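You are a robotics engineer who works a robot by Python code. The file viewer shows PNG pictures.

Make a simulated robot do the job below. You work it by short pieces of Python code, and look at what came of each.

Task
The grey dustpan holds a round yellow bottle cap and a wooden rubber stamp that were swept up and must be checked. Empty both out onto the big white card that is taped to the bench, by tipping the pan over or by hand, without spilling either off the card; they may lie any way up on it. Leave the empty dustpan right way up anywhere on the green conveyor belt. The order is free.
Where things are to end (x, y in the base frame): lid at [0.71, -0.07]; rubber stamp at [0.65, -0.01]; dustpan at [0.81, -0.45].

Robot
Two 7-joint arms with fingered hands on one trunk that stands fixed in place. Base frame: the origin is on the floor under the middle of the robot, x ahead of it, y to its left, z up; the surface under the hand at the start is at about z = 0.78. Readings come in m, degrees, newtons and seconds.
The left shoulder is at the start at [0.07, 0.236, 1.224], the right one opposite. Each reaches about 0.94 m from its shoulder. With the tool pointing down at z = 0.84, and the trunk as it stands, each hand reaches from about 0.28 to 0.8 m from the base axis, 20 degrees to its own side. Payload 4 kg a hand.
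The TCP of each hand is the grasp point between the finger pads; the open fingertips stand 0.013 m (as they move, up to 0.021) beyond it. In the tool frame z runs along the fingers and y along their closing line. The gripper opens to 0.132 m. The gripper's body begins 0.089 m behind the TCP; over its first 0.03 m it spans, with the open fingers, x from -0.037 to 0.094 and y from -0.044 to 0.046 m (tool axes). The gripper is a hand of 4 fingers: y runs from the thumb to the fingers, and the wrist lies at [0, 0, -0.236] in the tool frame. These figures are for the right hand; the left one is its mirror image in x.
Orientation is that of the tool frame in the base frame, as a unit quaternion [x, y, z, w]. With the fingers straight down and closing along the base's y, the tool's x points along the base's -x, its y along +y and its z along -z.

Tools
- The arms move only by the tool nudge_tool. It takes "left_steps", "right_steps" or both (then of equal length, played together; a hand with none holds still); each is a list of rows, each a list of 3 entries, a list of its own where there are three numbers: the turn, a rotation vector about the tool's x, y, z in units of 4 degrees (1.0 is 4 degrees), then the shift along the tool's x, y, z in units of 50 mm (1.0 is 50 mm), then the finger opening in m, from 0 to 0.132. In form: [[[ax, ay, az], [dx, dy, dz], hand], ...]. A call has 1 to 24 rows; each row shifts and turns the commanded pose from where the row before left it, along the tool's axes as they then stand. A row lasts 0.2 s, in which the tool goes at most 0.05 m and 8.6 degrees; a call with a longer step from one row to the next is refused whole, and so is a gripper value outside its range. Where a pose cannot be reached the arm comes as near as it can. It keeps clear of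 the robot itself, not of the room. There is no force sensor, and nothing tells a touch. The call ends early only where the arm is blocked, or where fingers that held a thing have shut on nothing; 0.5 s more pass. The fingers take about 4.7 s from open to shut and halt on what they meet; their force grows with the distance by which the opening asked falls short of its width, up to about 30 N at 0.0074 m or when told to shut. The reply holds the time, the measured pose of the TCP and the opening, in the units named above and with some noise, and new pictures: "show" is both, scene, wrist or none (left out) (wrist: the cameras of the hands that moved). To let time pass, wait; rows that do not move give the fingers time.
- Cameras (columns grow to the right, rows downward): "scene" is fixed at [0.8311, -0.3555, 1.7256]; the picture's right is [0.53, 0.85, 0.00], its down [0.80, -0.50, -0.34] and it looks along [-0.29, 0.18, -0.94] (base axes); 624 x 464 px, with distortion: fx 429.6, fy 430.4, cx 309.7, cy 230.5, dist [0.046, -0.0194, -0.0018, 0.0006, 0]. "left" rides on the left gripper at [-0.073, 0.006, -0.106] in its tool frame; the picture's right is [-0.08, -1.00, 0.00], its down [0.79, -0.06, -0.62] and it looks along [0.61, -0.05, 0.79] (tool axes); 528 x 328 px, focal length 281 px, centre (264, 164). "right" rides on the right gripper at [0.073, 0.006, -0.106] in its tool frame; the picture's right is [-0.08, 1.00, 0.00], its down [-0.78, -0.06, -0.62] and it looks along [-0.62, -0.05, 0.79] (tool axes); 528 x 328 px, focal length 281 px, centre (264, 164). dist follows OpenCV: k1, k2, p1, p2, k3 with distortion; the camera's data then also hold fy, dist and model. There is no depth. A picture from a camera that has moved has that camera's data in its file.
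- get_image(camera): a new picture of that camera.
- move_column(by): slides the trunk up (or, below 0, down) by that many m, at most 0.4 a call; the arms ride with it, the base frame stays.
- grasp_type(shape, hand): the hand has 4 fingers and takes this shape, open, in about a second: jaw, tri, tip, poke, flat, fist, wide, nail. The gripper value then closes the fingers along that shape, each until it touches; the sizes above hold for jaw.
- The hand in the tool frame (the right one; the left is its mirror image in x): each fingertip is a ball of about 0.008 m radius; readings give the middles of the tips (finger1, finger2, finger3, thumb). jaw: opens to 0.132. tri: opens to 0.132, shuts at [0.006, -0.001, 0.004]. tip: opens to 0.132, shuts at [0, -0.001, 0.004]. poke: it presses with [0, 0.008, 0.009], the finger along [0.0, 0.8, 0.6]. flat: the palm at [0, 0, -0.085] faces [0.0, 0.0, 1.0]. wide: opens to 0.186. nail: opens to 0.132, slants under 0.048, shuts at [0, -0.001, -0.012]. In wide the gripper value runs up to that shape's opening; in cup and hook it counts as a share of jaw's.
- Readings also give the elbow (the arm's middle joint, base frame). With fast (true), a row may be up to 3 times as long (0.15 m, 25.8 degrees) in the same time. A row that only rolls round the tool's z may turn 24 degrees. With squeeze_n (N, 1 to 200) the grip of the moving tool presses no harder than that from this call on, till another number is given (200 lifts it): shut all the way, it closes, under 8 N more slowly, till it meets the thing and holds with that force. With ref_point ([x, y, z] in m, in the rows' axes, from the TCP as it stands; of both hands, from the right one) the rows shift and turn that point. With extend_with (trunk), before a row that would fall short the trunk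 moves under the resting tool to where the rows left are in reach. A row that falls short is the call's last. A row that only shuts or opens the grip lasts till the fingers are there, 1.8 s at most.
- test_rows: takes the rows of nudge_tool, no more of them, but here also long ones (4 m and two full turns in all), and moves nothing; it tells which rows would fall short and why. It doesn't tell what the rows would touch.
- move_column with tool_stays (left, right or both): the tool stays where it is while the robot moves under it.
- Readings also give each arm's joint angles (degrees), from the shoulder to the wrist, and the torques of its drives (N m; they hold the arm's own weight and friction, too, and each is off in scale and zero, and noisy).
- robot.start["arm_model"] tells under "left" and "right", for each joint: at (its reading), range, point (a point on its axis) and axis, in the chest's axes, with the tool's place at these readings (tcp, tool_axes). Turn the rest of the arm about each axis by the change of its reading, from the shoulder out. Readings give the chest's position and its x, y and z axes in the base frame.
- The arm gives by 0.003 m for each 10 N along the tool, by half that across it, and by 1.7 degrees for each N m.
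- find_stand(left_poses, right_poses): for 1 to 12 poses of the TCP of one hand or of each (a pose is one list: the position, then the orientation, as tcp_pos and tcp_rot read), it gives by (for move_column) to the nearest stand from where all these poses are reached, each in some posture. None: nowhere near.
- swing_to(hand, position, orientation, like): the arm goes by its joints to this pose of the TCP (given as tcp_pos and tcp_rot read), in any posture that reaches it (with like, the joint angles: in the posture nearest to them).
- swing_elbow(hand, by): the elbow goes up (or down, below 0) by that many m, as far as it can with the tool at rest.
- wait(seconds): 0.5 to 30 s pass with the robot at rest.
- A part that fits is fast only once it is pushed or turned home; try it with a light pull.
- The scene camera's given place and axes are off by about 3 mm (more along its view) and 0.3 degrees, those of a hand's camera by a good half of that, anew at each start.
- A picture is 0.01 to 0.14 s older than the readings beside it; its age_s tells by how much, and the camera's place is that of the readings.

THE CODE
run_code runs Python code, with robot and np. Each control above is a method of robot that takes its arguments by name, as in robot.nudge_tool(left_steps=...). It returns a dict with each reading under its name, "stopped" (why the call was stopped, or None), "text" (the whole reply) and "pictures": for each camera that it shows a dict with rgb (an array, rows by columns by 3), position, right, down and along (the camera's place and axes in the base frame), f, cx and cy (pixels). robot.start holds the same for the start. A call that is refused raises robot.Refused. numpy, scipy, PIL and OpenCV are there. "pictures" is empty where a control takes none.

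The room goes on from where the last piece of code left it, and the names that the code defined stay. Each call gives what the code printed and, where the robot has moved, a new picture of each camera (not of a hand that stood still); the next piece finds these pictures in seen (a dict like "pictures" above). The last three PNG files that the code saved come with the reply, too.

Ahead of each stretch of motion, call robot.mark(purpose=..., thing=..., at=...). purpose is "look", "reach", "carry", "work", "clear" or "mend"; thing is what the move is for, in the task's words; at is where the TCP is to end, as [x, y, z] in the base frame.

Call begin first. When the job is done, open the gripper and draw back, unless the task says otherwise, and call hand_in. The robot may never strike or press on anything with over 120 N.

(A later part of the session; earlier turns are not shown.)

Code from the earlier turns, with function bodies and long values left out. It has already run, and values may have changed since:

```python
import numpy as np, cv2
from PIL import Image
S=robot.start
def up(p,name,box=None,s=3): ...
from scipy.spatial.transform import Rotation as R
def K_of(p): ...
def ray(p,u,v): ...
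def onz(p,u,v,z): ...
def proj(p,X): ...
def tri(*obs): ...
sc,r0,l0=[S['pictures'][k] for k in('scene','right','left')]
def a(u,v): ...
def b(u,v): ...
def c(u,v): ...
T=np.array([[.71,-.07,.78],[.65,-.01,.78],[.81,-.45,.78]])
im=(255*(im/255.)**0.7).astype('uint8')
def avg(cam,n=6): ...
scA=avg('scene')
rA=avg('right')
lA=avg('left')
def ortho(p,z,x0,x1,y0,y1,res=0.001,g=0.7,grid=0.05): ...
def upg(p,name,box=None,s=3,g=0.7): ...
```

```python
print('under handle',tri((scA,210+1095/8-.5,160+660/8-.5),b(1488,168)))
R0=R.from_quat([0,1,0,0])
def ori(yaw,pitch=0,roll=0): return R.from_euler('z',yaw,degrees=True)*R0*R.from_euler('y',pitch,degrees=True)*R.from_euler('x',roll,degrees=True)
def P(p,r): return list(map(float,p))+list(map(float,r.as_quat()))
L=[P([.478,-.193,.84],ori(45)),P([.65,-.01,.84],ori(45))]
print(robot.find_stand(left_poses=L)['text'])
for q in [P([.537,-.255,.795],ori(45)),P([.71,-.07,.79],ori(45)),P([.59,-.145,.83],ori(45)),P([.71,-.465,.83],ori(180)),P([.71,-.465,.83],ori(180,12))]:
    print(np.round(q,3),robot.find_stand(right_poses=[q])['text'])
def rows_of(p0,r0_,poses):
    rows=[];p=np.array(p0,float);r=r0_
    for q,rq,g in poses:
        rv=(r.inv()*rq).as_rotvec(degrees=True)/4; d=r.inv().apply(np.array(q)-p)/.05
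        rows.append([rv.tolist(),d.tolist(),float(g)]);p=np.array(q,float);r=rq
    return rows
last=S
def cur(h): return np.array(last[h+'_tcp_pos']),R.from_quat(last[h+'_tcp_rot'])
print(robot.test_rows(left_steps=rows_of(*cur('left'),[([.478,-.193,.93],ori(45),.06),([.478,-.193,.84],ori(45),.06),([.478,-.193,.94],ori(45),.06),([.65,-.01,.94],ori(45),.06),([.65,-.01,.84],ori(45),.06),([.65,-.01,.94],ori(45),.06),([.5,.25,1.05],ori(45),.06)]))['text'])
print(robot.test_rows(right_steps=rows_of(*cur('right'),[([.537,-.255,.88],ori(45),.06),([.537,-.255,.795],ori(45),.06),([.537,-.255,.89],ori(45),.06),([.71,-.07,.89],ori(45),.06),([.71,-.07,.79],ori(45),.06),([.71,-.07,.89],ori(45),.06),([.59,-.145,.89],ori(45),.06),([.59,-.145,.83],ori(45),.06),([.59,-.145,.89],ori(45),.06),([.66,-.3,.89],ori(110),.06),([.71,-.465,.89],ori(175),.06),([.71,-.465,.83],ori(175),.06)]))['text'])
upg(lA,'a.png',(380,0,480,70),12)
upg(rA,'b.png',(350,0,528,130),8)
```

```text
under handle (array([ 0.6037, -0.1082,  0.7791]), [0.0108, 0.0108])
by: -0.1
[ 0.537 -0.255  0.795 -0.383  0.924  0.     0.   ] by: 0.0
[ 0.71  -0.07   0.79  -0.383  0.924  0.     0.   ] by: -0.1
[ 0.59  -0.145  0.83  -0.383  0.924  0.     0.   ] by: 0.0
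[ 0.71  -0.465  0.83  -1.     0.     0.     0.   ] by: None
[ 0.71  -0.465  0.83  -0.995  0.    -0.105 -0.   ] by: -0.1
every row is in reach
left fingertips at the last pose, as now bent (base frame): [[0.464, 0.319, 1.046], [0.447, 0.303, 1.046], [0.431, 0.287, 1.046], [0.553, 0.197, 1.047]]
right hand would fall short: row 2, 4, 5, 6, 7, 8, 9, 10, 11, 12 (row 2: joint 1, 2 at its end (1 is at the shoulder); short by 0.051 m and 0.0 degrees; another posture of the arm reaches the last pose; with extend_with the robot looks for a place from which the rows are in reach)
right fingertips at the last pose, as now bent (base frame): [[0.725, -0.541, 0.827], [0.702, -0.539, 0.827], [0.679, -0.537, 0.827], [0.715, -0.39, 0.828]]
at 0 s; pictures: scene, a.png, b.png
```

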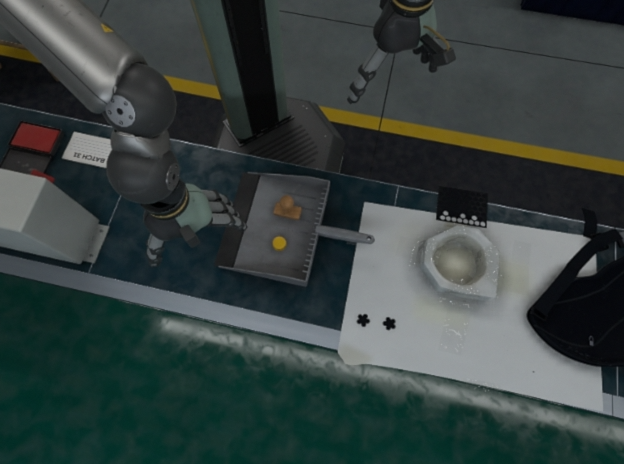

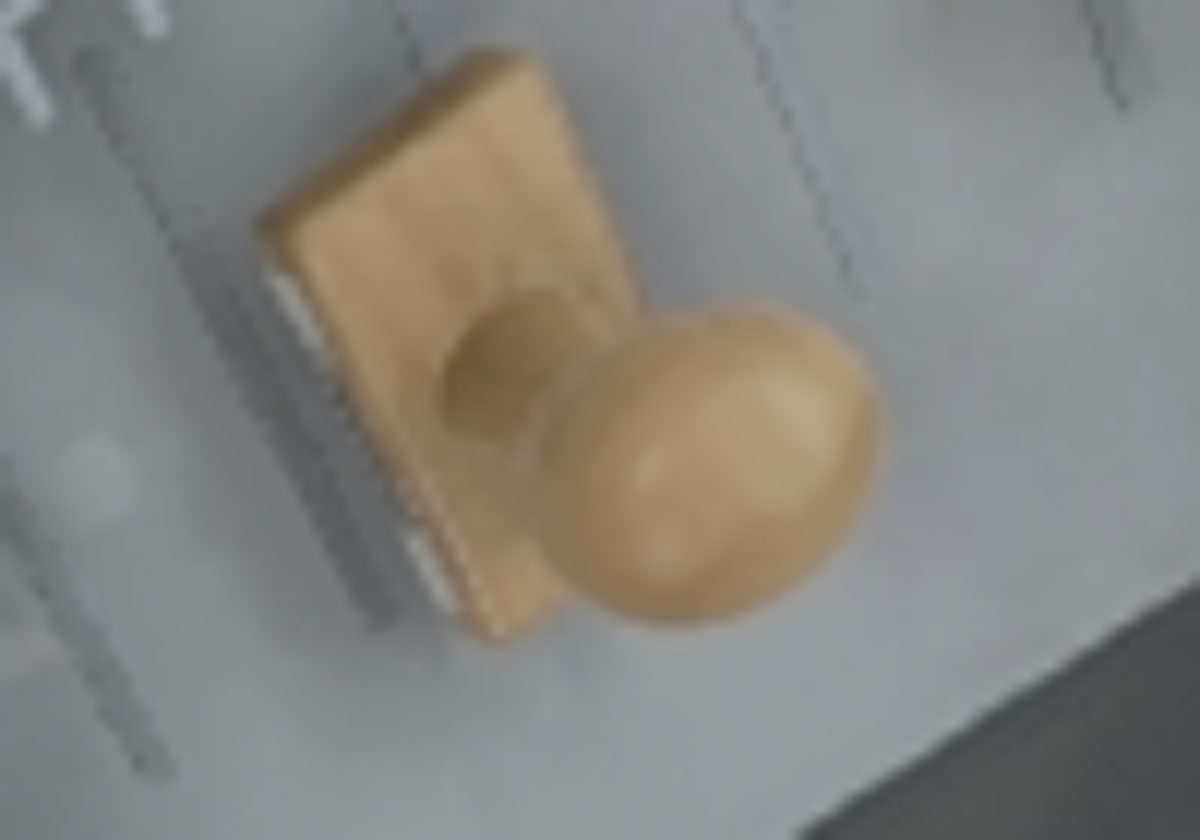

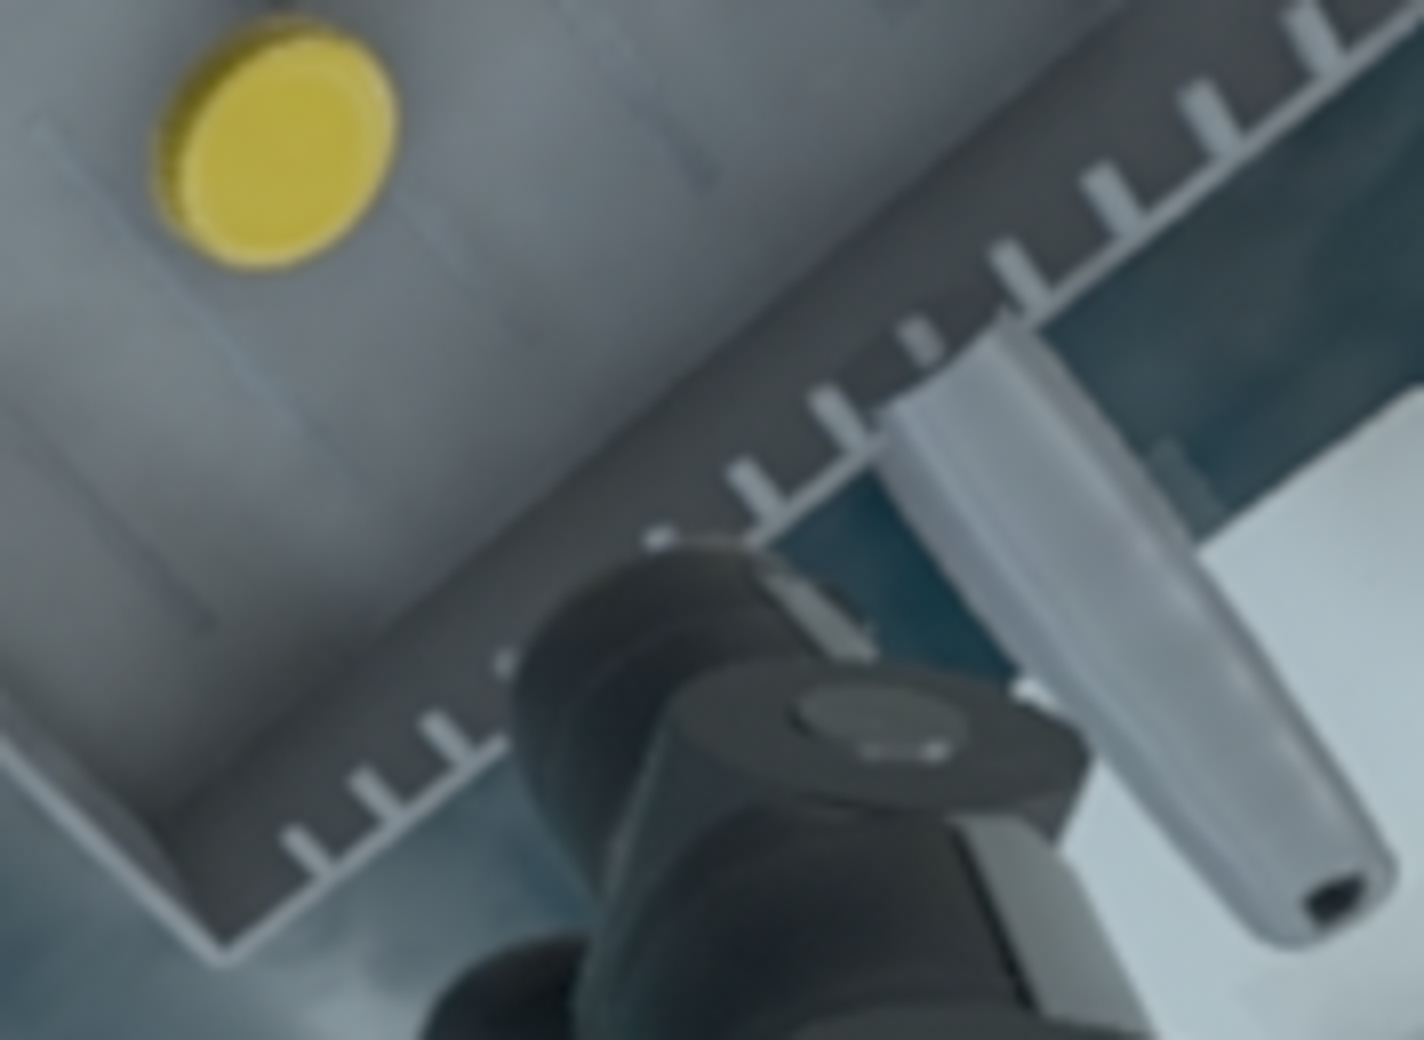

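```python
def test(h,poses,dz=0):
    poses=[(np.array(p)+[0,0,dz],r,.06) for p,r in poses]
    return robot.test_rows(**{h+'_steps':rows_of(*cur(h),poses)})['text'].split('\n')[0]
for dz in(0.1,0.14,0.18,0.22):
  for pit in (0,15):
    pan=[([.59,-.145,.89],ori(45,pit)),([.59,-.145,.83],ori(45,pit)),([.59,-.145,.89],ori(45,pit)),([.66,-.3,.89],ori(110,pit)),([.715,-.455,.89],ori(170,pit)),([.715,-.455,.83],ori(170,pit))]
    capp=[([.537,-.255,.88],ori(45)),([.537,-.255,.795],ori(45)),([.537,-.255,.89],ori(45)),([.71,-.07,.89],ori(45)),([.71,-.07,.79],ori(45)),([.71,-.07,.89],ori(45))]
    print(dz,pit,'cap+pan',test('right',capp+pan,dz))
    print(dz,pit,'pan',test('right',pan,dz))
  lp=[([.478,-.193,.93],ori(45)),([.478,-.193,.84],ori(45)),([.478,-.193,.94],ori(45)),([.65,-.01,.94],ori(45)),([.65,-.01,.84],ori(45)),([.65,-.01,.94],ori(45))]
  print(dz,'left',test('left',lp+[([.5,.25,1.0],ori(45))],dz))
  print(dz,'left+cap',test('left',lp+capp,dz))
print(ori(45,15).apply([0,0,1]))
```

```text
0.1 0 cap+pan right hand would fall short: row 4, 5, 6, 7, 8, 9, 10, 11, 12 (row 4: joint 1, 2 at its end (1 is at the shoulder); short by 0.199 m and 0.0 degrees; another posture of the arm reaches the last pose; with extend_with the robot looks for a place from which the rows are in reach)
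0.1 0 pan right hand would fall short: row 1, 2, 3, 4, 5, 6 (row 1: joint 1, 2, 5 at its end (1 is at the shoulder); short by 0.074 m and 13.0 degrees; another posture of the arm reaches the last pose; with extend_with the robot looks for a place from which the rows are in reach)
0.1 15 cap+pan right hand would fall short: row 4, 5, 6, 7, 8, 9, 10, 11 (row 4: joint 1, 2 at its end (1 is at the shoulder); short by 0.199 m and 0.0 degrees; another posture of the arm reaches the last pose; with extend_with the robot looks for a place from which the rows are in reach)
0.1 15 pan right hand would fall short: row 1, 2, 3, 4, 5 (row 1: joint 2, 5 at its end (1 is at the shoulder); short by 0.141 m and 26.0 degrees; another posture of the arm reaches the last pose; with extend_with the robot looks for a place from which the rows are in reach)
0.1 left left hand would fall short: row 1, 2, 3 (row 1: the arm would meet the robot's body; short by 0.018 m and 4.0 degrees; another posture of the arm reaches the last pose; with extend_with the robot looks for a place from which the rows are in reach)
0.1 left+cap left hand would fall short: row 1, 2, 3, 7, 8, 9, 10, 11, 12 (row 1: the arm would meet the robot's body; short by 0.018 m and 4.0 degrees; no clear posture reaches the last pose from here; it does with the tool turned by [-11.0, -11.0, 0.0] degrees about the base axes; with extend_with the robot looks for a place from which the rows are in reach)
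0.14 0 cap+pan right hand would fall short: row 4, 5, 6, 7, 8, 9, 10, 11, 12 (row 4: joint 2, 5 at its end (1 is at the shoulder); short by 0.202 m and 0.0 degrees; another posture of the arm reaches the last pose; with extend_with the robot looks for a place from which the rows are in reach)
0.14 0 pan right hand would fall short: row 1, 2, 3, 4, 5, 6 (row 1: joint 2, 5 at its end (1 is at the shoulder); short by 0.077 m and 14.0 degrees; another posture of the arm reaches the last pose; with extend_with the robot looks for a place from which the rows are in reach)
0.14 15 cap+pan right hand would fall short: row 4, 5, 6, 7, 8, 9, 10, 11 (row 4: joint 2, 5 at its end (1 is at the shoulder); short by 0.202 m and 0.0 degrees; another posture of the arm reaches the last pose; with extend_with the robot looks for a place from which the rows are in reach)
0.14 15 pan right hand would fall short: row 1, 2, 3, 4, 5 (row 1: joint 2, 5 at its end (1 is at the shoulder); short by 0.145 m and 27.0 degrees; another posture of the arm reaches the last pose; with extend_with the robot looks for a place from which the rows are in reach)
0.14 left left hand would fall short: row 1, 2, 3, 4 (row 1: the arm would meet the robot's body; short by 0.025 m and 5.0 degrees; another posture of the arm reaches the last pose; with extend_with the robot looks for a place from which the rows are in reach)
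0.14 left+cap left hand would fall short: row 1, 2, 3, 4, 7, 8, 9, 10, 11, 12 (row 1: the arm would meet the robot's body; short by 0.025 m and 5.0 degrees; no clear posture reaches the last pose from here; it does with the tool turned by [-11.0, -11.0, 0.0] degrees about the base axes; with extend_with the robot looks for a place from which the rows are in reach)
0.18 0 cap+pan right hand would fall short: row 4, 5, 6, 7, 8, 9, 10, 11, 12 (row 4: joint 2, 5 at its end (1 is at the shoulder); short by 0.213 m and 1.0 degrees; another posture of the arm reaches the last pose; with extend_with the robot looks for a place from which the rows are in reach)
0.18 0 pan right hand would fall short: row 1, 2, 3, 4, 5, 6 (row 1: joint 2, 5 at its end (1 is at the shoulder); short by 0.088 m and 16.0 degrees; another posture of the arm reaches the last pose; with extend_with the robot looks for a place from which the rows are in reach)
0.18 15 cap+pan right hand would fall short: row 4, 5, 6, 7, 8, 9, 10, 11 (row 4: joint 2, 5 at its end (1 is at the shoulder); short by 0.213 m and 1.0 degrees; another posture of the arm reaches the last pose; with extend_with the robot looks for a place from which the rows are in reach)
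0.18 15 pan right hand would fall short: row 1, 2, 3, 4, 5 (row 1: joint 2, 5 at its end (1 is at the shoulder); short by 0.15 m and 28.0 degrees; another posture of the arm reaches the last pose; with extend_with the robot looks for a place from which the rows are in reach)
0.18 left left hand would fall short: row 1, 2, 3, 4 (row 1: the arm would meet the robot's body; short by 0.036 m and 8.0 degrees; another posture of the arm reaches the last pose; with extend_with the robot looks for a place from which the rows are in reach)
0.18 left+cap left hand would fall short: row 1, 2, 3, 4, 7, 8, 9, 10, 11, 12 (row 1: the arm would meet the robot's body; short by 0.036 m and 8.0 degrees; no clear posture reaches the last pose from here; it does with the tool turned by [-11.0, -11.0, 0.0] degrees about the base axes; with extend_with the robot looks for a place from which the rows are in reach)
0.22 0 cap+pan right hand would fall short: row 4, 5, 6, 7, 8, 9, 10, 11, 12 (row 4: joint 2, 5 at its end (1 is at the shoulder); short by 0.234 m and 0.0 degrees; another posture of the arm reaches the last pose; with extend_with the robot looks for a place from which the rows are in reach)
0.22 0 pan right hand would fall short: row 1, 2, 3, 4, 5, 6 (row 1: joint 2, 5 at its end (1 is at the shoulder); short by 0.101 m and 17.0 degrees; another posture of the arm reaches the last pose; with extend_with the robot looks for a place from which the rows are in reach)
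0.22 15 cap+pan right hand would fall short: row 4, 5, 6, 7, 8, 9, 10, 11 (row 4: joint 2, 5 at its end (1 is at the shoulder); short by 0.234 m and 0.0 degrees; another posture of the arm reaches the last pose; with extend_with the robot looks for a place from which the rows are in reach)
0.22 15 pan right hand would fall short: row 1, 2, 3, 4, 5 (row 1: joint 2, 5 at its end (1 is at the shoulder); short by 0.162 m and 30.0 degrees; another posture of the arm reaches the last pose; with extend_with the robot looks for a place from which the rows are in reach)
0.22 left left hand would fall short: row 1, 2, 3, 4, 6 (row 1: the arm would meet the robot's body; short by 0.049 m and 11.0 degrees; another posture of the arm reaches the last pose; with extend_with the robot looks for a place from which the rows are in reach)
0.22 left+cap left hand would fall short: row 1, 2, 3, 4, 6, 7, 8, 9, 10, 11, 12 (row 1: the arm would meet the robot's body; short by 0.049 m and 11.0 degrees; no clear posture reaches the last pose from here; it does with the tool turned by [-21.0, -21.0, 0.0] degrees about the base axes; with extend_with the robot looks for a place from which the rows are in reach)
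[-0.183  -0.183  -0.9659]
at 0 s; pictures: scene
```

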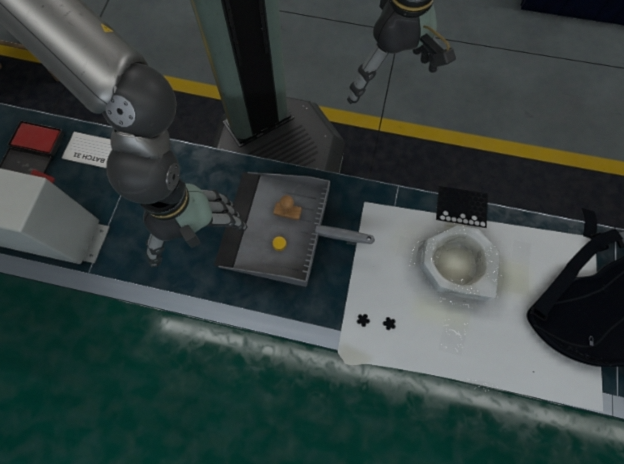

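```python
from scipy.optimize import least_squares
AM=S['arm_model']; CH=np.array(S['chest position']); CA=np.array(S['chest axes']).T
def fk(h,q,dz=0):
    m=AM[h]; Rm=np.eye(3); t=np.zeros(3); pts=[]
    for i in range(7):
        ax=np.array(m['axis'][i]);ax/=np.linalg.norm(ax); pt=np.array(m['point'][i])
        pts.append(Rm@pt+t)
        Ri=R.from_rotvec(ax*np.radians(q[i]-m['at'][i])).as_matrix()
        t=Rm@(pt-Ri@pt)+t; Rm=Rm@Ri
    o=CH+[0,0,dz]
    return CA@(Rm@np.array(m['tcp'])+t)+o, R.from_matrix(CA@Rm@np.array(m['tool_axes']).T), np.array(pts)@CA.T+o
print(fk('right',AM['right']['at']))
def ik(h,p,r,q0,dz=0,w=0.002):
    rg=np.array(AM[h]['range']); mid=rg.mean(1); half=(rg[:,1]-rg[:,0])/2
    def f(q):
        pp,rr,_=fk(h,q,dz)
        return np.r_[(pp-p)*10,(rr*r.inv()).as_rotvec()*2,w*10*((q-mid)/half)**3]
    s=least_squares(f,np.clip(q0,rg[:,0]+.1,rg[:,1]-.1),bounds=(rg[:,0],rg[:,1]),max_nfev=80)
    return s.x,np.linalg.norm(s.fun[:3])/10
rng=np.random.default_rng(0); rg=np.array(AM['right']['range'])
sols=[]
for i in range(25):
    q,e=ik('right',np.array([.537,-.255,.95]),ori(45),rng.uniform(rg[:,0],rg[:,1]))
    if e<.002 and all(np.abs(q-s).max()>15 for s in sols): sols.append(q); print(q.round(0),fk('right',q)[2][3])
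```

```text
(array([ 0.532 , -0.3928,  1.0472]), Rotation.from_matrix(array([[-1.    , -0.0004,  0.0024],
                            [-0.0004,  1.    , -0.0002],
                            [-0.0024, -0.0002, -1.    ]])), array([[ 0.0706, -0.1621,  1.2234],
       [ 0.0706, -0.2354,  1.2234],
       [ 0.115 , -0.2994,  1.2927],
       [ 0.2468, -0.4401,  1.444 ],
       [ 0.4979, -0.3583,  1.3456],
       [ 0.5314, -0.3927,  1.2835],
       [ 0.5315, -0.3927,  1.2285]]))
[-54. 145.  43. 103. -59.  22.  18.] [ 0.325  -0.4165  1.3788]
[ 119.   39. -126.  102.  -69.   18.   14.] [ 0.3287 -0.435   1.3465]
[131. -23. 147. 105.  46.  28.  62.] [ 0.3341 -0.1154  1.4178]
at 0 s; pictures: none, as the robot has not moved
```

```python
def chain(h,poses,q,dz):
    for p,r in poses:
        q,e=ik(h,np.array(p),r,q,dz); print('  ',np.array(p),q.round(0),round(e,4),fk(h,q,dz)[2][3])
    return q
for dz in(0,-0.1):
    print(dz)
    q=chain('right',capp,np.array([119,39,-126,102,-69,18,14.]),dz)
    for pit in(0,15):
        print(' pit',pit)
        pan=[([.59,-.145,.83],ori(45,pit)),([.66,-.3,.89],ori(110,pit)),([.72,-.45,.89],ori(170,pit)),([.72,-.45,.83],ori(170,pit)),([.745,-.43,.83],ori(155,pit))]
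        chain('right',pan,q,dz)
print('left'); chain('left',lp+[([.45,.25,1.05],ori(45))],np.array(AM['left']['at']),0)
# knob, precise
print(tri((scA,210+616/8-.5,160+336/8-.5),(lA,380+706/12-.5,464/12-.5)))
for uv in[(275,235),(520,55),(492,640)]: print(onz(lA,380+uv[0]/12-.5,uv[1]/12-.5,0.80))
o,d=ray(lA,380+706/12-.5,464/12-.5); t=(0.849-o[2])/d[2]; print('knob dia',300/12/281.4*t*(d@lA['along']))
```

```text
0
   [ 0.537 -0.255  0.88 ] [ 108.   40. -122.  100.  -67.   10.   13.] 0.0 [ 0.3446 -0.4392  1.2941]
   [ 0.537 -0.255  0.795] [  93.   40. -117.   93.  -65.    1.    8.] 0.0 [ 0.3552 -0.4369  1.2258]
   [ 0.537 -0.255  0.89 ] [ 110.   40. -123.  100.  -68.   11.   13.] 0.0 [ 0.3427 -0.4389  1.3019]
   [ 0.71 -0.07  0.89] [  96.  -12. -147.   28.  -60.   53.    7.] 0.0005 [ 0.4069 -0.1437  1.2332]
   [ 0.71 -0.07  0.79] [  85.  -13. -147.   21.  -53.   46.    9.] 0.0044 [ 0.4013 -0.1411  1.1652]
   [ 0.71 -0.07  0.89] [  96.  -12. -147.   28.  -60.   53.    7.] 0.0005 [ 0.4069 -0.1437  1.2332]
 pit 0
   [ 0.59  -0.145  0.83 ] [  98.   20. -120.   81.  -65.   12.   16.] 0.0 [ 0.4045 -0.3312  1.2545]
   [ 0.66 -0.3   0.89] [ 103.   27. -126.   62.  -69.   24.  -74.] 0.0 [ 0.3881 -0.3687  1.2783]
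   [ 0.72 -0.45  0.89] [  93.   19. -147.   21.  -61.   51. -154.] 0.0076 [ 0.4053 -0.3332  1.2167]
   [ 0.72 -0.45  0.83] [  87.   19. -147.   18.  -54.   50. -149.] 0.0085 [ 0.4032 -0.3304  1.1786]
   [ 0.745 -0.43   0.83 ] [  86.   17. -147.   18.  -51.   49. -130.] 0.0141 [ 0.406  -0.3185  1.1764]
 pit 15
   [ 0.59  -0.145  0.83 ] [  99.    2. -134.   60.  -70.   32.   11.] 0.0 [ 0.4177 -0.2239  1.2557]
   [ 0.66 -0.3   0.89] [ 105.   23. -128.   69.  -71.   10.  -65.] 0.0 [ 0.3944 -0.3471  1.289 ]
   [ 0.72 -0.45  0.89] [  99.   38. -123.   52.  -59.   15. -150.] 0.0 [ 0.3598 -0.428   1.2536]
   [ 0.72 -0.45  0.83] [  92.   36. -121.   48.  -54.   14. -151.] 0.0 [ 0.3664 -0.42    1.2167]
   [ 0.745 -0.43   0.83 ] [  89.   26. -122.   34.  -57.   16. -138.] 0.0 [ 0.394  -0.3641  1.2008]
-0.1
   [ 0.537 -0.255  0.88 ] [ 124.   38. -128.  102.  -70.   22.   14.] 0.0 [ 0.3203 -0.4314  1.2677]
   [ 0.537 -0.255  0.795] [ 110.   40. -123.  100.  -68.   12.   13.] 0.0 [ 0.3417 -0.4387  1.2057]
   [ 0.537 -0.255  0.89 ] [ 125.   38. -128.  102.  -70.   23.   14.] 0.0 [ 0.3174 -0.4299  1.2746]
   [ 0.71 -0.07  0.89] [ 107.  -12. -147.   32.  -66.   59.    4.] 0.0015 [ 0.3999 -0.1455  1.195 ]
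   [ 0.71 -0.07  0.79] [  96.  -12. -147.   28.  -60.   53.    7.] 0.0005 [ 0.4069 -0.1437  1.1332]
   [ 0.71 -0.07  0.89] [ 107.  -12. -147.   32.  -66.   59.    4.] 0.0015 [ 0.3999 -0.1455  1.195 ]
 pit 0
   [ 0.59  -0.145  0.83 ] [ 112.   20. -124.   86.  -65.   23.   20.] 0.0 [ 0.3871 -0.3307  1.2346]
   [ 0.66 -0.3   0.89] [ 116.   24. -134.   64.  -71.   35.  -74.] 0.0 [ 0.3731 -0.3567  1.2475]
   [ 0.72 -0.45  0.89] [ 104.   20. -147.   24.  -72.   51. -161.] 0.0099 [ 0.4001 -0.336   1.1772]
   [ 0.72 -0.45  0.83] [  98.   19. -147.   22.  -66.   51. -157.] 0.008 [ 0.4044 -0.3346  1.1415]
   [ 0.745 -0.43   0.83 ] [  97.   17. -147.   21.  -63.   51. -138.] 0.0128 [ 0.4081 -0.3221  1.1385]
 pit 15
   [ 0.59  -0.145  0.83 ] [ 113.    2. -139.   68.  -70.   43.   13.] 0.0 [ 0.4004 -0.2237  1.2362]
   [ 0.66 -0.3   0.89] [ 118.   20. -135.   72.  -73.   22.  -65.] 0.0 [ 0.375  -0.3355  1.261 ]
   [ 0.72 -0.45  0.89] [ 112.   36. -129.   53.  -65.   22. -150.] 0.0 [ 0.3514 -0.4216  1.2134]
   [ 0.72 -0.45  0.83] [ 104.   38. -125.   53.  -61.   17. -150.] 0.0 [ 0.356  -0.4283  1.1778]
   [ 0.745 -0.43   0.83 ] [ 101.   28. -125.   41.  -65.   19. -137.] 0.0 [ 0.3858 -0.3783  1.1661]
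left
   [ 0.478 -0.193  0.93 ] [ 103.  -23. -106.   61.  -77.   21.  -50.] 0.0002 [0.3722 0.0722 1.2863]
   [ 0.478 -0.193  0.84 ] [ 84. -23. -96.  51. -83.  -2. -60.] 0.001 [0.3761 0.0713 1.1877]
   [ 0.478 -0.193  0.94 ] [ 105.  -23. -107.   62.  -76.   23.  -50.] 0.0002 [0.3701 0.0723 1.296 ]
   [ 0.65 -0.01  0.94] [ 107.  -11. -131.   49.  -65.   41.  -72.] 0.0 [0.3981 0.1472 1.3043]
   [ 0.65 -0.01  0.84] [  94.  -12. -129.   40.  -65.   32.  -76.] 0.0 [0.4053 0.1379 1.2277]
   [ 0.65 -0.01  0.94] [ 107.  -11. -131.   49.  -65.   41.  -72.] 0.0 [0.3981 0.1472 1.3043]
   [0.45 0.25 1.05] [ 140.   45. -128.  121.  -73.   28.  -66.] 0.0 [0.2566 0.4627 1.4119]
(array([ 0.4787, -0.194 ,  0.8482]), [0.0009, 0.0009])
[ 0.4895 -0.1627  0.8   ]
[ 0.509  -0.1827  0.8   ]
[ 0.4483 -0.2058  0.8   ]
knob dia 0.031178416823413938
at 0 s; pictures: none, as the robot has not moved
```

```python
from scipy.spatial.transform import Slerp
def bez(pts,n=400):
    pts=np.array(pts,float); t=np.linspace(0,1,n)[:,None,None]; Q=np.repeat(pts[None],n,0)
    while Q.shape[1]>1: Q=Q[:,:-1]*(1-t)+Q[:,1:]*t
    return Q[:,0]
def rounded(pts,rad):
    pts=[np.array(p,float) for p in pts]; out=[pts[0]]
    for i in range(1,len(pts)-1):
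        A,B,C=pts[i-1:i+2]; la,lc=np.linalg.norm(A-B),np.linalg.norm(C-B)
        ra=min(rad,la*(.8 if i==1 else .5)); rc=min(rad,lc*(.8 if i==len(pts)-2 else .5))
        out+=list(bez([B+(A-B)/la*ra,B,B+(C-B)/lc*rc],30))
    return np.array(out+[pts[-1]])
def plan(h,pts,r1,g,n,rad=0.05,rs=(0,1),start=None,ramp=.3):
    p0,r0_=start or cur(h)
    C=rounded([p0]+list(pts),rad); s=np.r_[0,np.cumsum(np.linalg.norm(np.diff(C,axis=0),axis=1))]; s/=s[-1]
    t=(np.arange(n)+.5)/n; v=np.minimum(1,np.minimum(t,1-t)/ramp); u=np.cumsum(v)/v.sum()
    rv=(r1*r0_.inv()).as_rotvec(); out=[]
    for k in u:
        w=np.clip((k-rs[0])/(rs[1]-rs[0]),0,1)
        out.append((np.array([np.interp(k,s,C[:,j]) for j in range(3)]),R.from_rotvec(rv*w)*r0_,g))
    return out
def rep(h):
    p,r=cur(h); print(h,'t',last['clock'],'stopped',last['stopped'],p,'z',r.apply([0,0,1]),'y',r.apply([0,1,0]),'w',last[h+'_grip_width'],'\n q',last[h+'_joint angles'],'\n tq',last[h+'_joint torques'],'\n tips',last[h+'_fingertips'])
def go(h,poses,**kw):
    global last
    rows=rows_of(*cur(h),poses)
    t=robot.test_rows(**{h+'_steps':rows})['text'].split('\n')[0]
    if 'every row' not in t: raise RuntimeError(t)
    last=robot.nudge_tool(**{h+'_steps':rows},**kw); rep(h)
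tgt=[.4787,-.194,.905]
robot.mark(purpose='reach',thing='wooden rubber stamp',at=[.4787,-.194,.85])
go('left',plan('left',[[.4787,-.194,.95],tgt],ori(45),.058,14,rs=(0,.9)))
```

```text
left t 4.1 stopped None [ 0.4792 -0.1944  0.9071] z [ 0.  0. -1.] y [-0.7061  0.7081  0.    ] w 0.0575 
 q [100.5, -22.7, -106.0, 61.2, -76.7, 17.9, -50.4] 
 tq [20.54, 3.13, 7.3, -2.18, -0.02, 0.06, -0.07] 
 tips [[-0.0232, 0.0364, 0.0057], [0.0002, 0.0361, 0.0049], [0.0236, 0.0364, 0.0044], [-0.0005, -0.039, 0.004]]
at 4 s; pictures: scene, left
```

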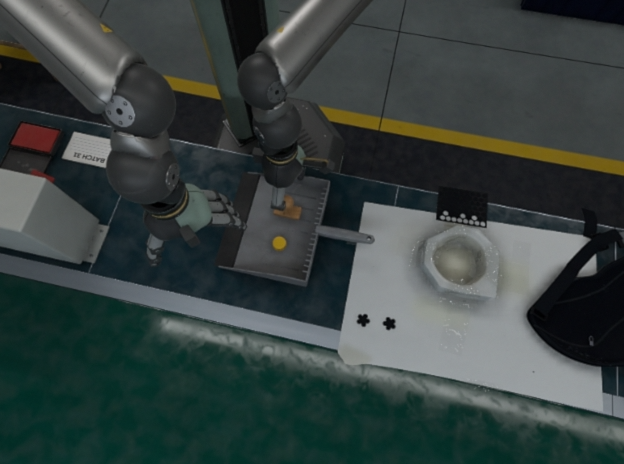

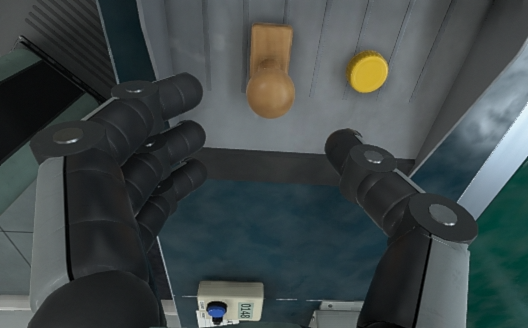

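```python
l1=avg('left')
upg(l1,'a.png',(230,10,410,130),8,g=1)
print(proj(l1,[[.4787,-.194,.848],[.5367,-.2545,.80]]))
print(tri((l1,270.3,92.3),(lA,380+706/12-.5,464/12-.5)),tri((l1,270.3,92.3),(lA,380+706/12-.5,464/12-.5),(scA,210+616/8-.5,160+336/8-.5)))
```

```text
[[263.3653  92.0035]
 [371.1518  75.9058]]
(array([ 0.4771, -0.2025,  0.8328]), [0.0007, 0.0007]) (array([ 0.4801, -0.1948,  0.8493]), [0.0027, 0.0017, 0.0018])
at 4 s; pictures: a.png
```

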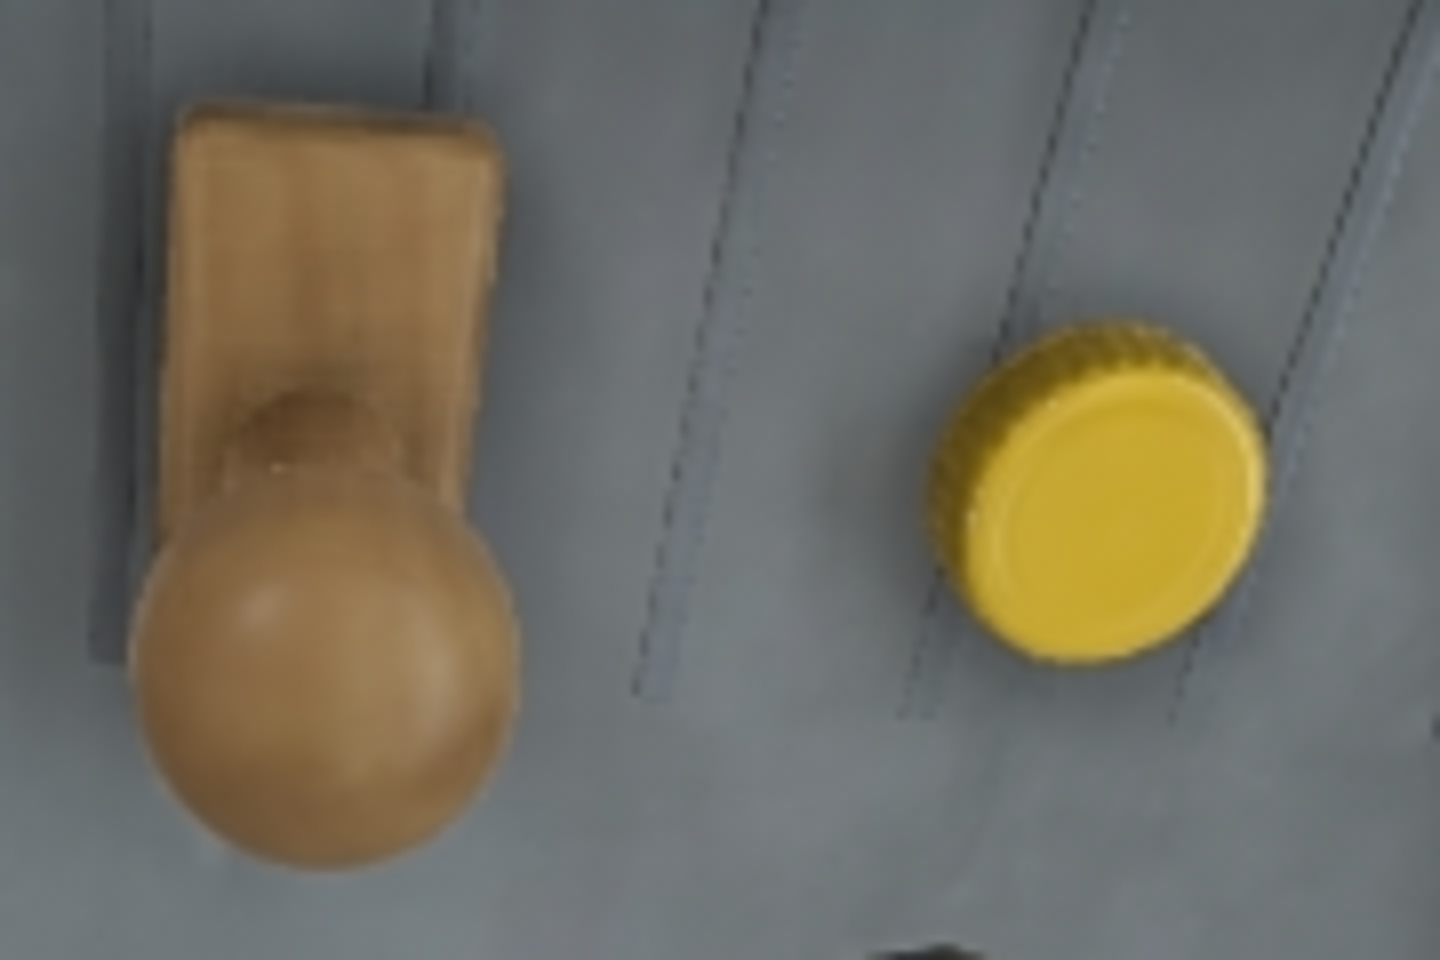

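```python
def cam_adj(p,e):
    B=np.array([p['right'],p['down'],p['along']]).T; q=dict(p)
    q['position']=np.array(p['position'])+B@e[:3]; B2=B@R.from_rotvec(e[3:]).as_matrix()
    q['right'],q['down'],q['along']=B2.T; return q
V={'sc':(scA,0),'lA':(lA,1),'l1':(l1,1),'rA':(rA,2)}
s8=lambda u,v:('sc',210+u/8-.5,160+v/8-.5)
r8=lambda u,v:('rA',350+u/8-.5,v/8-.5)
l12=lambda u,v:('lA',380+u/12-.5,v/12-.5)
m8=lambda u,v:('l1',230+u/8-.5,10+v/8-.5)
OB={'knob':[s8(616,336),l12(706,464),m8(326,668)],
'cap':[s8(555,660),r8(288,148),m8(1116,515)],
'b1':[s8(733,378),l12(272,232),m8(172,122)],
'b2':[s8(718,468),l12(528,50),m8(507,138)],
'hole':[s8(1272,626),r8(1335,900)],
'cfar':[s8(775,968),r8(222,955)],
'cnear':[s8(953,170),('lA',)+c(1044,88)[1:]],
'lipfar':[s8(188,858),('rA',)+b(848,55)[1:],('l1',415,159)],
'lipnear':[s8(401,124),('lA',)+c(1185,312)[1:]],
'cardc':[('sc',)+a(562,724)[1:],('rA',)+b(1090,505)[1:]],
}
ZP={'cardc':(0.781,.003)}
def BA():
    global E,PT
    names=list(OB); X0=[tri(*[(V[k][0],u,v) for k,u,v in OB[n]])[0] for n in names]
    sig=np.array([[.003,.003,.005]+[np.radians(.3)]*3]+[[.0017]*3+[np.radians(.17)]*3]*2)
    def f(x):
        e=x[:18].reshape(3,6)*sig; X=x[18:].reshape(-1,3); res=list(x[:18])
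        C={k:cam_adj(p,e[i]) for k,(p,i) in V.items()}
        for n,Xi in zip(names,X):
            for k,u,v in OB[n]: res+=list((proj(C[k],Xi)[0]-[u,v])/(0.5 if k.startswith('sc') else 0.9))
            if n in ZP: res.append((Xi[2]-ZP[n][0])/ZP[n][1])
        return np.array(res)
    s=least_squares(f,np.r_[np.zeros(18),np.ravel(X0)],x_scale='jac')
    E=s.x[:18].reshape(3,6)*sig; PT=dict(zip(names,s.x[18:].reshape(-1,3)))
    print(s.x[:18].reshape(3,6).round(1),'rms',np.sqrt(np.mean(s.fun[18:]**2)))
    for n in names: print(n,PT[n])
BA()
```

```text
[[-0.1  0.6  0.4 -0.8 -0.1 -0.8]
 [-0.4 -0.6 -1.1  0.7  0.3  0.2]
 [ 0.2 -0.3 -0.4  0.1  0.2 -0.1]] rms 0.34348764868955267
knob [ 0.4809 -0.1974  0.8425]
cap [ 0.5379 -0.2537  0.794 ]
b1 [ 0.4907 -0.166   0.7926]
b2 [ 0.5127 -0.1857  0.796 ]
hole [ 0.6471 -0.0901  0.8406]
cfar [ 0.6529 -0.2524  0.8246]
cnear [ 0.4794 -0.0844  0.8235]
lipfar [ 0.5312 -0.371   0.7835]
lipnear [ 0.3625 -0.2062  0.7834]
cardc [ 0.7745 -0.2428  0.7789]
at 4 s; pictures: none, as the robot has not moved
```

```python
tgt=[.4802,-.1965,.846]
robot.mark(purpose='reach',thing='wooden rubber stamp',at=tgt)
ps=plan('left',[tgt],ori(45),.05,5)
go('left',ps+[(ps[-1][0],ps[-1][1],.016)],squeeze_n=10)
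```

```text
left t 7.6 stopped None [ 0.4789 -0.1945  0.8464] z [ 0.0041 -0.0048 -1.    ] y [-0.7061  0.708  -0.0063] w 0.015 
 q [85.0, -23.0, -96.2, 52.2, -83.3, -1.4, -59.7] 
 tq [20.97, -1.7, 7.12, 0.01, 0.04, 0.08, -0.07] 
 tips [[-0.0233, 0.0152, 0.0052], [-0.0003, 0.0156, 0.0049], [0.0228, 0.0152, 0.005], [-0.0004, -0.0155, 0.003]]
at 8 s; pictures: scene, left
```

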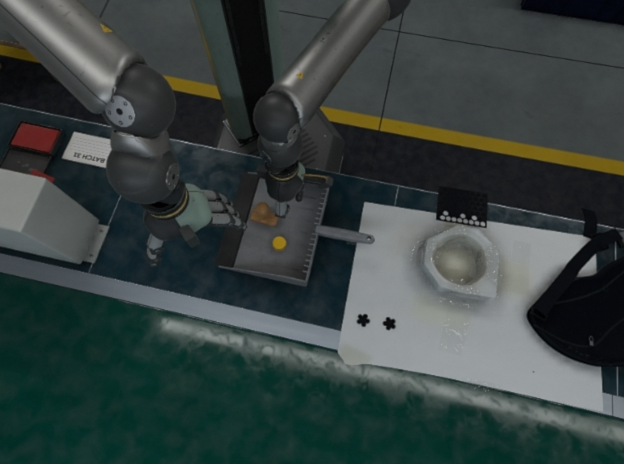

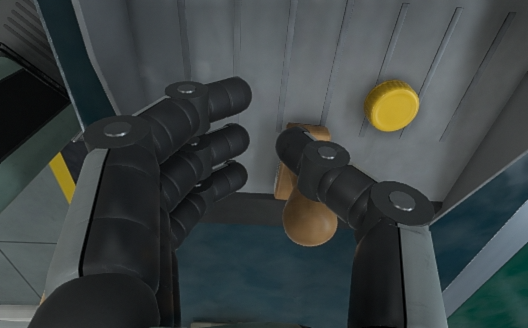

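```python
print(last['text'])
l2=avg('left'); sc2=avg('scene')
upg(l2,'a.png',(200,60,440,260),6,g=.8)
upg(sc2,'b.png',(210,160,390,300),8)
```

```text
clock: 7.6
left_tcp_pos: [0.4789, -0.1945, 0.8464]
left_tcp_rot: [-0.382, 0.924, -0.003, 0.001]
left_grip_width: 0.015
left_shape: jaw
left_fingertips: [[-0.0233, 0.0152, 0.0052], [-0.0003, 0.0156, 0.0049], [0.0228, 0.0152, 0.005], [-0.0004, -0.0155, 0.003]]
left_joint angles: [85.0, -23.0, -96.2, 52.2, -83.3, -1.4, -59.7]
left_joint torques: [20.97, -1.7, 7.12, 0.01, 0.04, 0.08, -0.07]
left_elbow: [0.3757, 0.0668, 1.1932]
right_tcp_pos: [0.535, -0.3935, 1.0446]
right_tcp_rot: [0.0, 1.0, 0.001, -0.001]
right_grip_width: 0.1318
right_shape: jaw
right_fingertips: [[0.0232, 0.0739, 0.0049], [0.0005, 0.0731, 0.005], [-0.0239, 0.0739, 0.0059], [-0.0002, -0.0755, 0.0042]]
right_joint angles: [-32.5, 142.1, 20.2, 98.4, -57.9, 37.6, 44.2]
right_joint torques: [15.83, 7.87, 6.23, -4.89, 0.08, -0.02, 0.16]
right_elbow: [0.2452, -0.441, 1.4488]
left joints allow a turn about the tool's z of: [0.0, -230.0]
trunk travel left (down, up): [-0.703, 0.237]
chest position: [0.0037, -0.0023, 1.2244]
chest axes: [[1.0, 0.0, -0.0037], [0.0, 1.0, 0.0022], [0.0037, -0.0022, 1.0]]
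at 8 s; pictures: a.png, b.png
```

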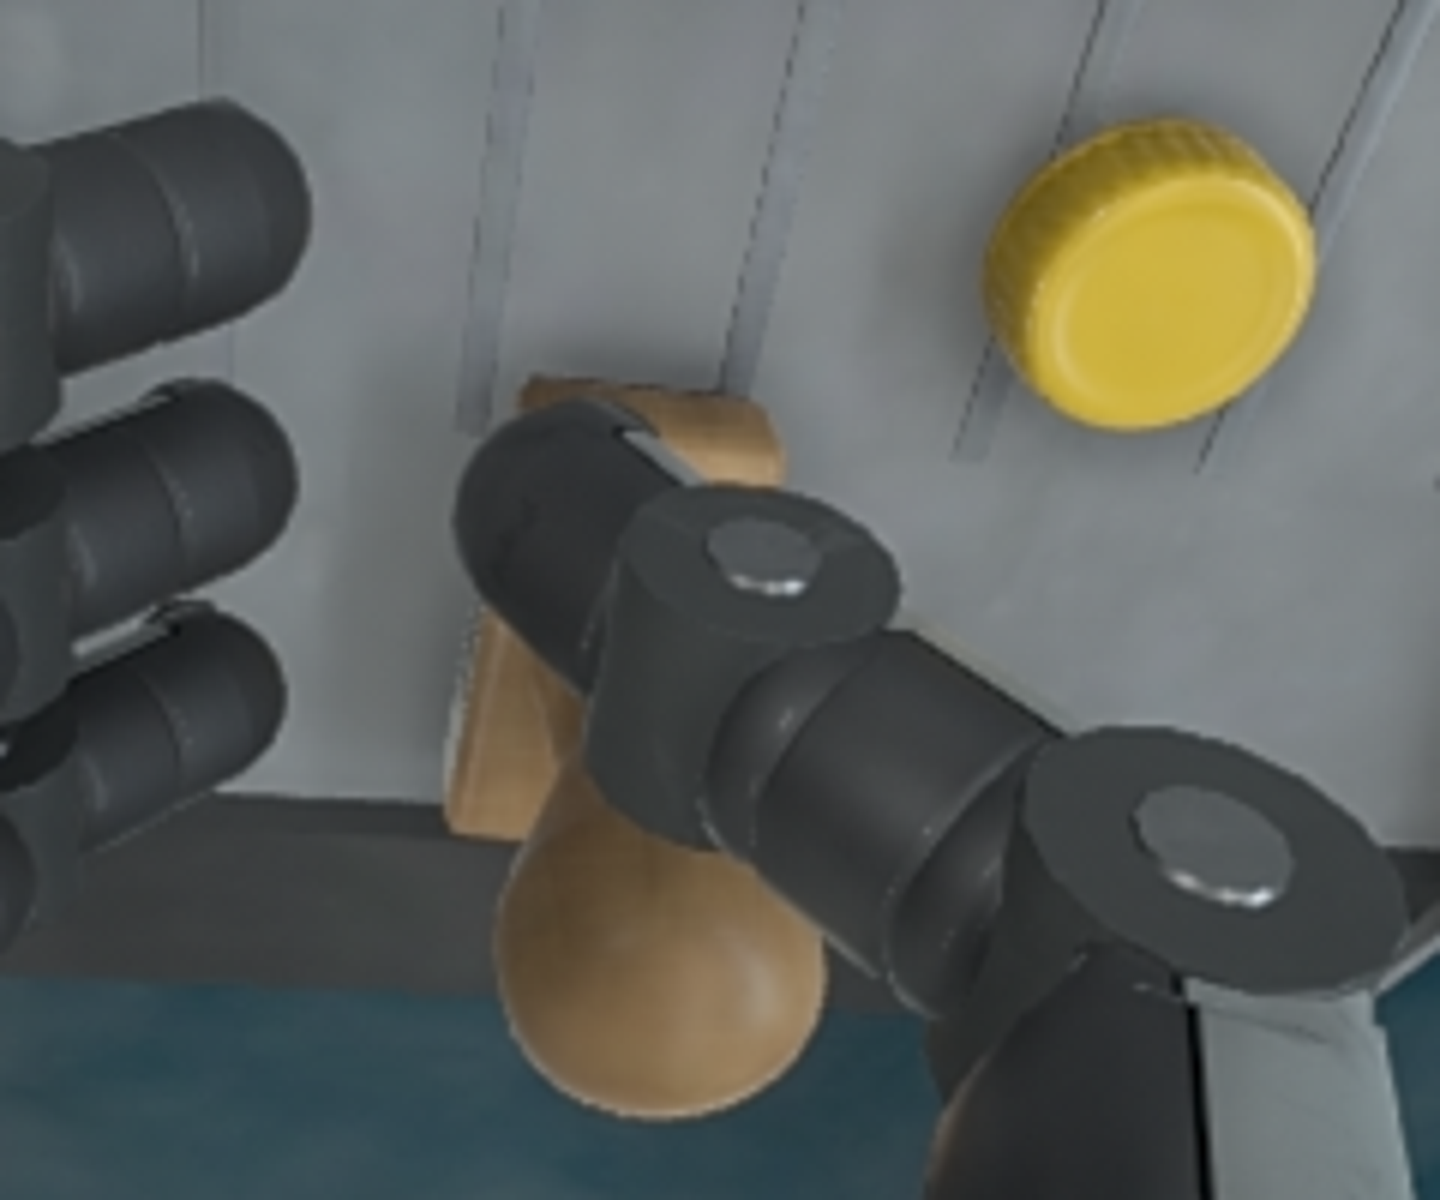

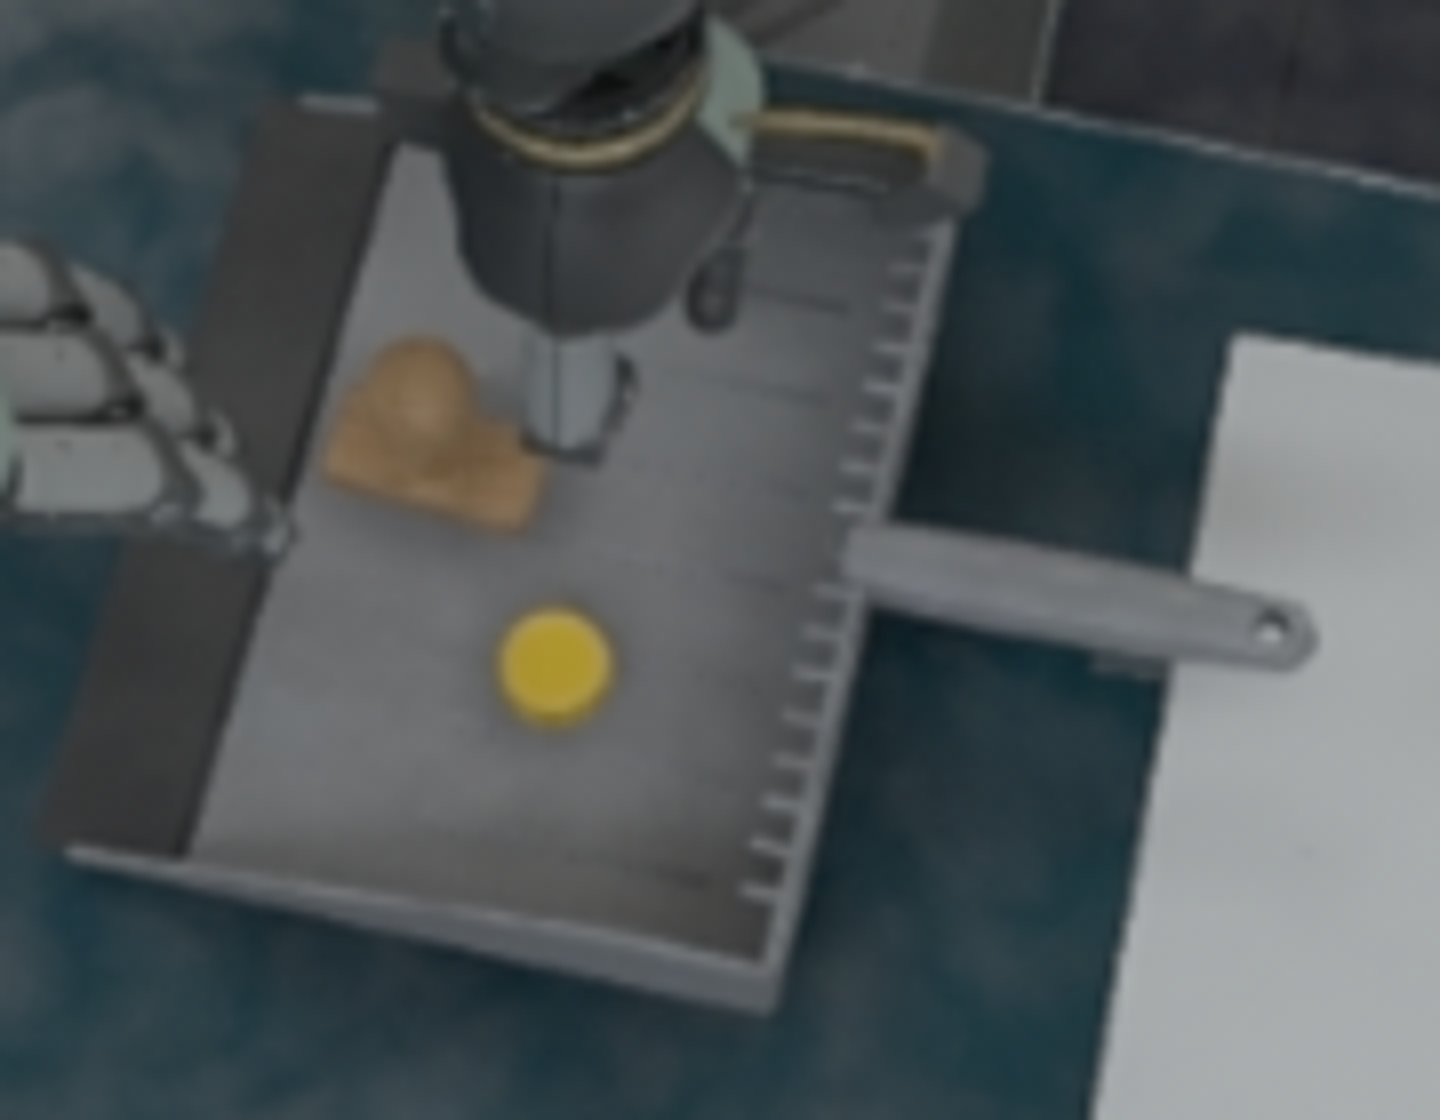

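```python
V['l2']=(l2,1)
n6=lambda u,v:('l2',200+u/6-.5,60+v/6-.5)
OB['cap'].append(n6(1171,300))
OB['knob2']=[s8(423,393),n6(661,950)]
OB['c2']=[s8(524,522),n6(784,440)]
OB['c4']=[s8(353,380),n6(450,832)]
OB['rib1']=[m8(652,700),n6(473,433)]
OB['rib3']=[m8(916,718),n6(968,460)]
BA()
l2c=cam_adj(l2,E[1]); scc=cam_adj(sc2,E[0])
for uv in[(450,832),(490,615),(784,440)]: print(onz(l2c,*n6(*uv)[1:],.797))
for uv in[(324,466),(524,524),(551,440),(353,380)]: print(onz(scc,*s8(*uv)[1:],.797))
for uv in[(530,377),(750,395)]: print('bottom',onz(l2c,*n6(*uv)[1:],.783))
```

```text
[[-0.   0.6  0.2 -0.9 -0.  -0.7]
 [ 0.5 -1.4 -1.7 -0.  -1.8 -1.5]
 [ 0.  -0.3 -0.3  0.   0.1 -0. ]] rms 3.367877614061139
knob [ 0.4812 -0.1971  0.8401]
cap [ 0.5385 -0.2533  0.7919]
b1 [ 0.4907 -0.1653  0.789 ]
b2 [ 0.5129 -0.1852  0.7927]
hole [ 0.6479 -0.0897  0.8396]
cfar [ 0.6537 -0.2523  0.8234]
cnear [ 0.4795 -0.0833  0.8205]
lipfar [ 0.5317 -0.3711  0.7814]
lipnear [ 0.3618 -0.2054  0.7796]
cardc [ 0.7755 -0.2428  0.7783]
knob2 [ 0.4671 -0.2512  0.8419]
c2 [ 0.4983 -0.2407  0.793 ]
c4 [ 0.434  -0.261   0.7966]
rib1 [ 0.4637 -0.2564  0.7313]
rib3 [ 0.5111 -0.2656  0.7805]
[ 0.4339 -0.2607  0.797 ]
[ 0.4601 -0.2362  0.797 ]
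[ 0.4992 -0.2381  0.797 ]
[ 0.4538 -0.2816  0.797 ]
[ 0.4998 -0.2417  0.797 ]
[ 0.4816 -0.2219  0.797 ]
[ 0.4349 -0.2613  0.797 ]
bottom [ 0.4788 -0.221   0.783 ]
bottom [ 0.4967 -0.2394  0.783 ]
at 8 s; pictures: none, as the robot has not moved
```

```python
del OB['rib1']; BA()
l2c=cam_adj(l2,E[1]); scc=cam_adj(sc2,E[0])
z=.797
A=[onz(l2c,*n6(*uv)[1:],z) for uv in[(450,832),(490,615),(784,440)]]; print(A)
B=[onz(scc,*s8(*uv)[1:],z) for uv in[(324,466),(524,524),(551,440),(353,380)]]; print(B,np.mean(B,0))
for d in(A[1]-A[0],B[1]-B[0],B[2]-B[3]): print(np.degrees(np.arctan2(d[1],d[0])),np.linalg.norm(d))
im=[ortho(p,z,.40,.58,-.33,-.15,res=.00025,grid=.02) for p in(l2c,scc)]
Image.fromarray(np.hstack(im)).save('a.png')
q=chain('right',[([.467,-.251,.95],ori(42)),([.467,-.251,.797],ori(42)),([.467,-.251,.9],ori(42)),([.65,-.01,.9],ori(45)),([.65,-.01,.795],ori(45))],np.array([119,39,-126,102,-69,18,14.]),0)
```

```text
[[-0.   0.5  0.2 -0.8 -0.1 -0.7]
 [-0.3 -0.7 -1.2  0.7  0.2  0.1]
 [ 0.2 -0.4 -0.4  0.1  0.3 -0.1]] rms 0.34668839927637046
knob [ 0.4813 -0.1971  0.8431]
cap [ 0.5378 -0.2534  0.7934]
b1 [ 0.491  -0.1658  0.7933]
b2 [ 0.513  -0.1854  0.7966]
hole [ 0.6472 -0.0896  0.8402]
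cfar [ 0.653  -0.2522  0.8243]
cnear [ 0.4798 -0.0842  0.8243]
lipfar [ 0.5313 -0.3709  0.7835]
lipnear [ 0.3629 -0.2058  0.7841]
cardc [ 0.7747 -0.2426  0.7788]
knob2 [ 0.4664 -0.251   0.8425]
c2 [ 0.4977 -0.2406  0.7944]
c4 [ 0.4337 -0.2609  0.7974]
rib3 [ 0.5106 -0.267   0.7801]
[array([ 0.4333, -0.2613,  0.797 ]), array([ 0.4594, -0.2368,  0.797 ]), array([ 0.4983, -0.2389,  0.797 ])]
[array([ 0.4528, -0.2814,  0.797 ]), array([ 0.4987, -0.2414,  0.797 ]), array([ 0.4805, -0.2216,  0.797 ]), array([ 0.4338, -0.261 ,  0.797 ])] [ 0.4664 -0.2513  0.797 ]
43.18449000009787 0.0357513119410606
41.034528584814446 0.060922934488658216
40.17965916204644 0.06112100045303571
   [ 0.467 -0.251  0.95 ] [ 122.   46. -125.  118.  -70.   14.   26.] 0.0 [ 0.2998 -0.4673  1.3471]
   [ 0.467 -0.251  0.797] [  94.   47. -117.  109.  -66.   -5.   19.] 0.0 [ 0.3303 -0.4682  1.2271]
   [ 0.467 -0.251  0.9  ] [ 113.   47. -123.  117.  -69.    7.   25.] 0.0 [ 0.314  -0.4696  1.3102]
   [ 0.65 -0.01  0.9 ] [ 102.   -7. -127.   50.  -66.   34.   16.] 0.0 [ 0.4083 -0.1678  1.2785]
   [ 0.65  -0.01   0.795] [  88.  -10. -126.   37.  -65.   27.    9.] 0.0 [ 0.4068 -0.1474  1.1938]
at 8 s; pictures: a.png
```

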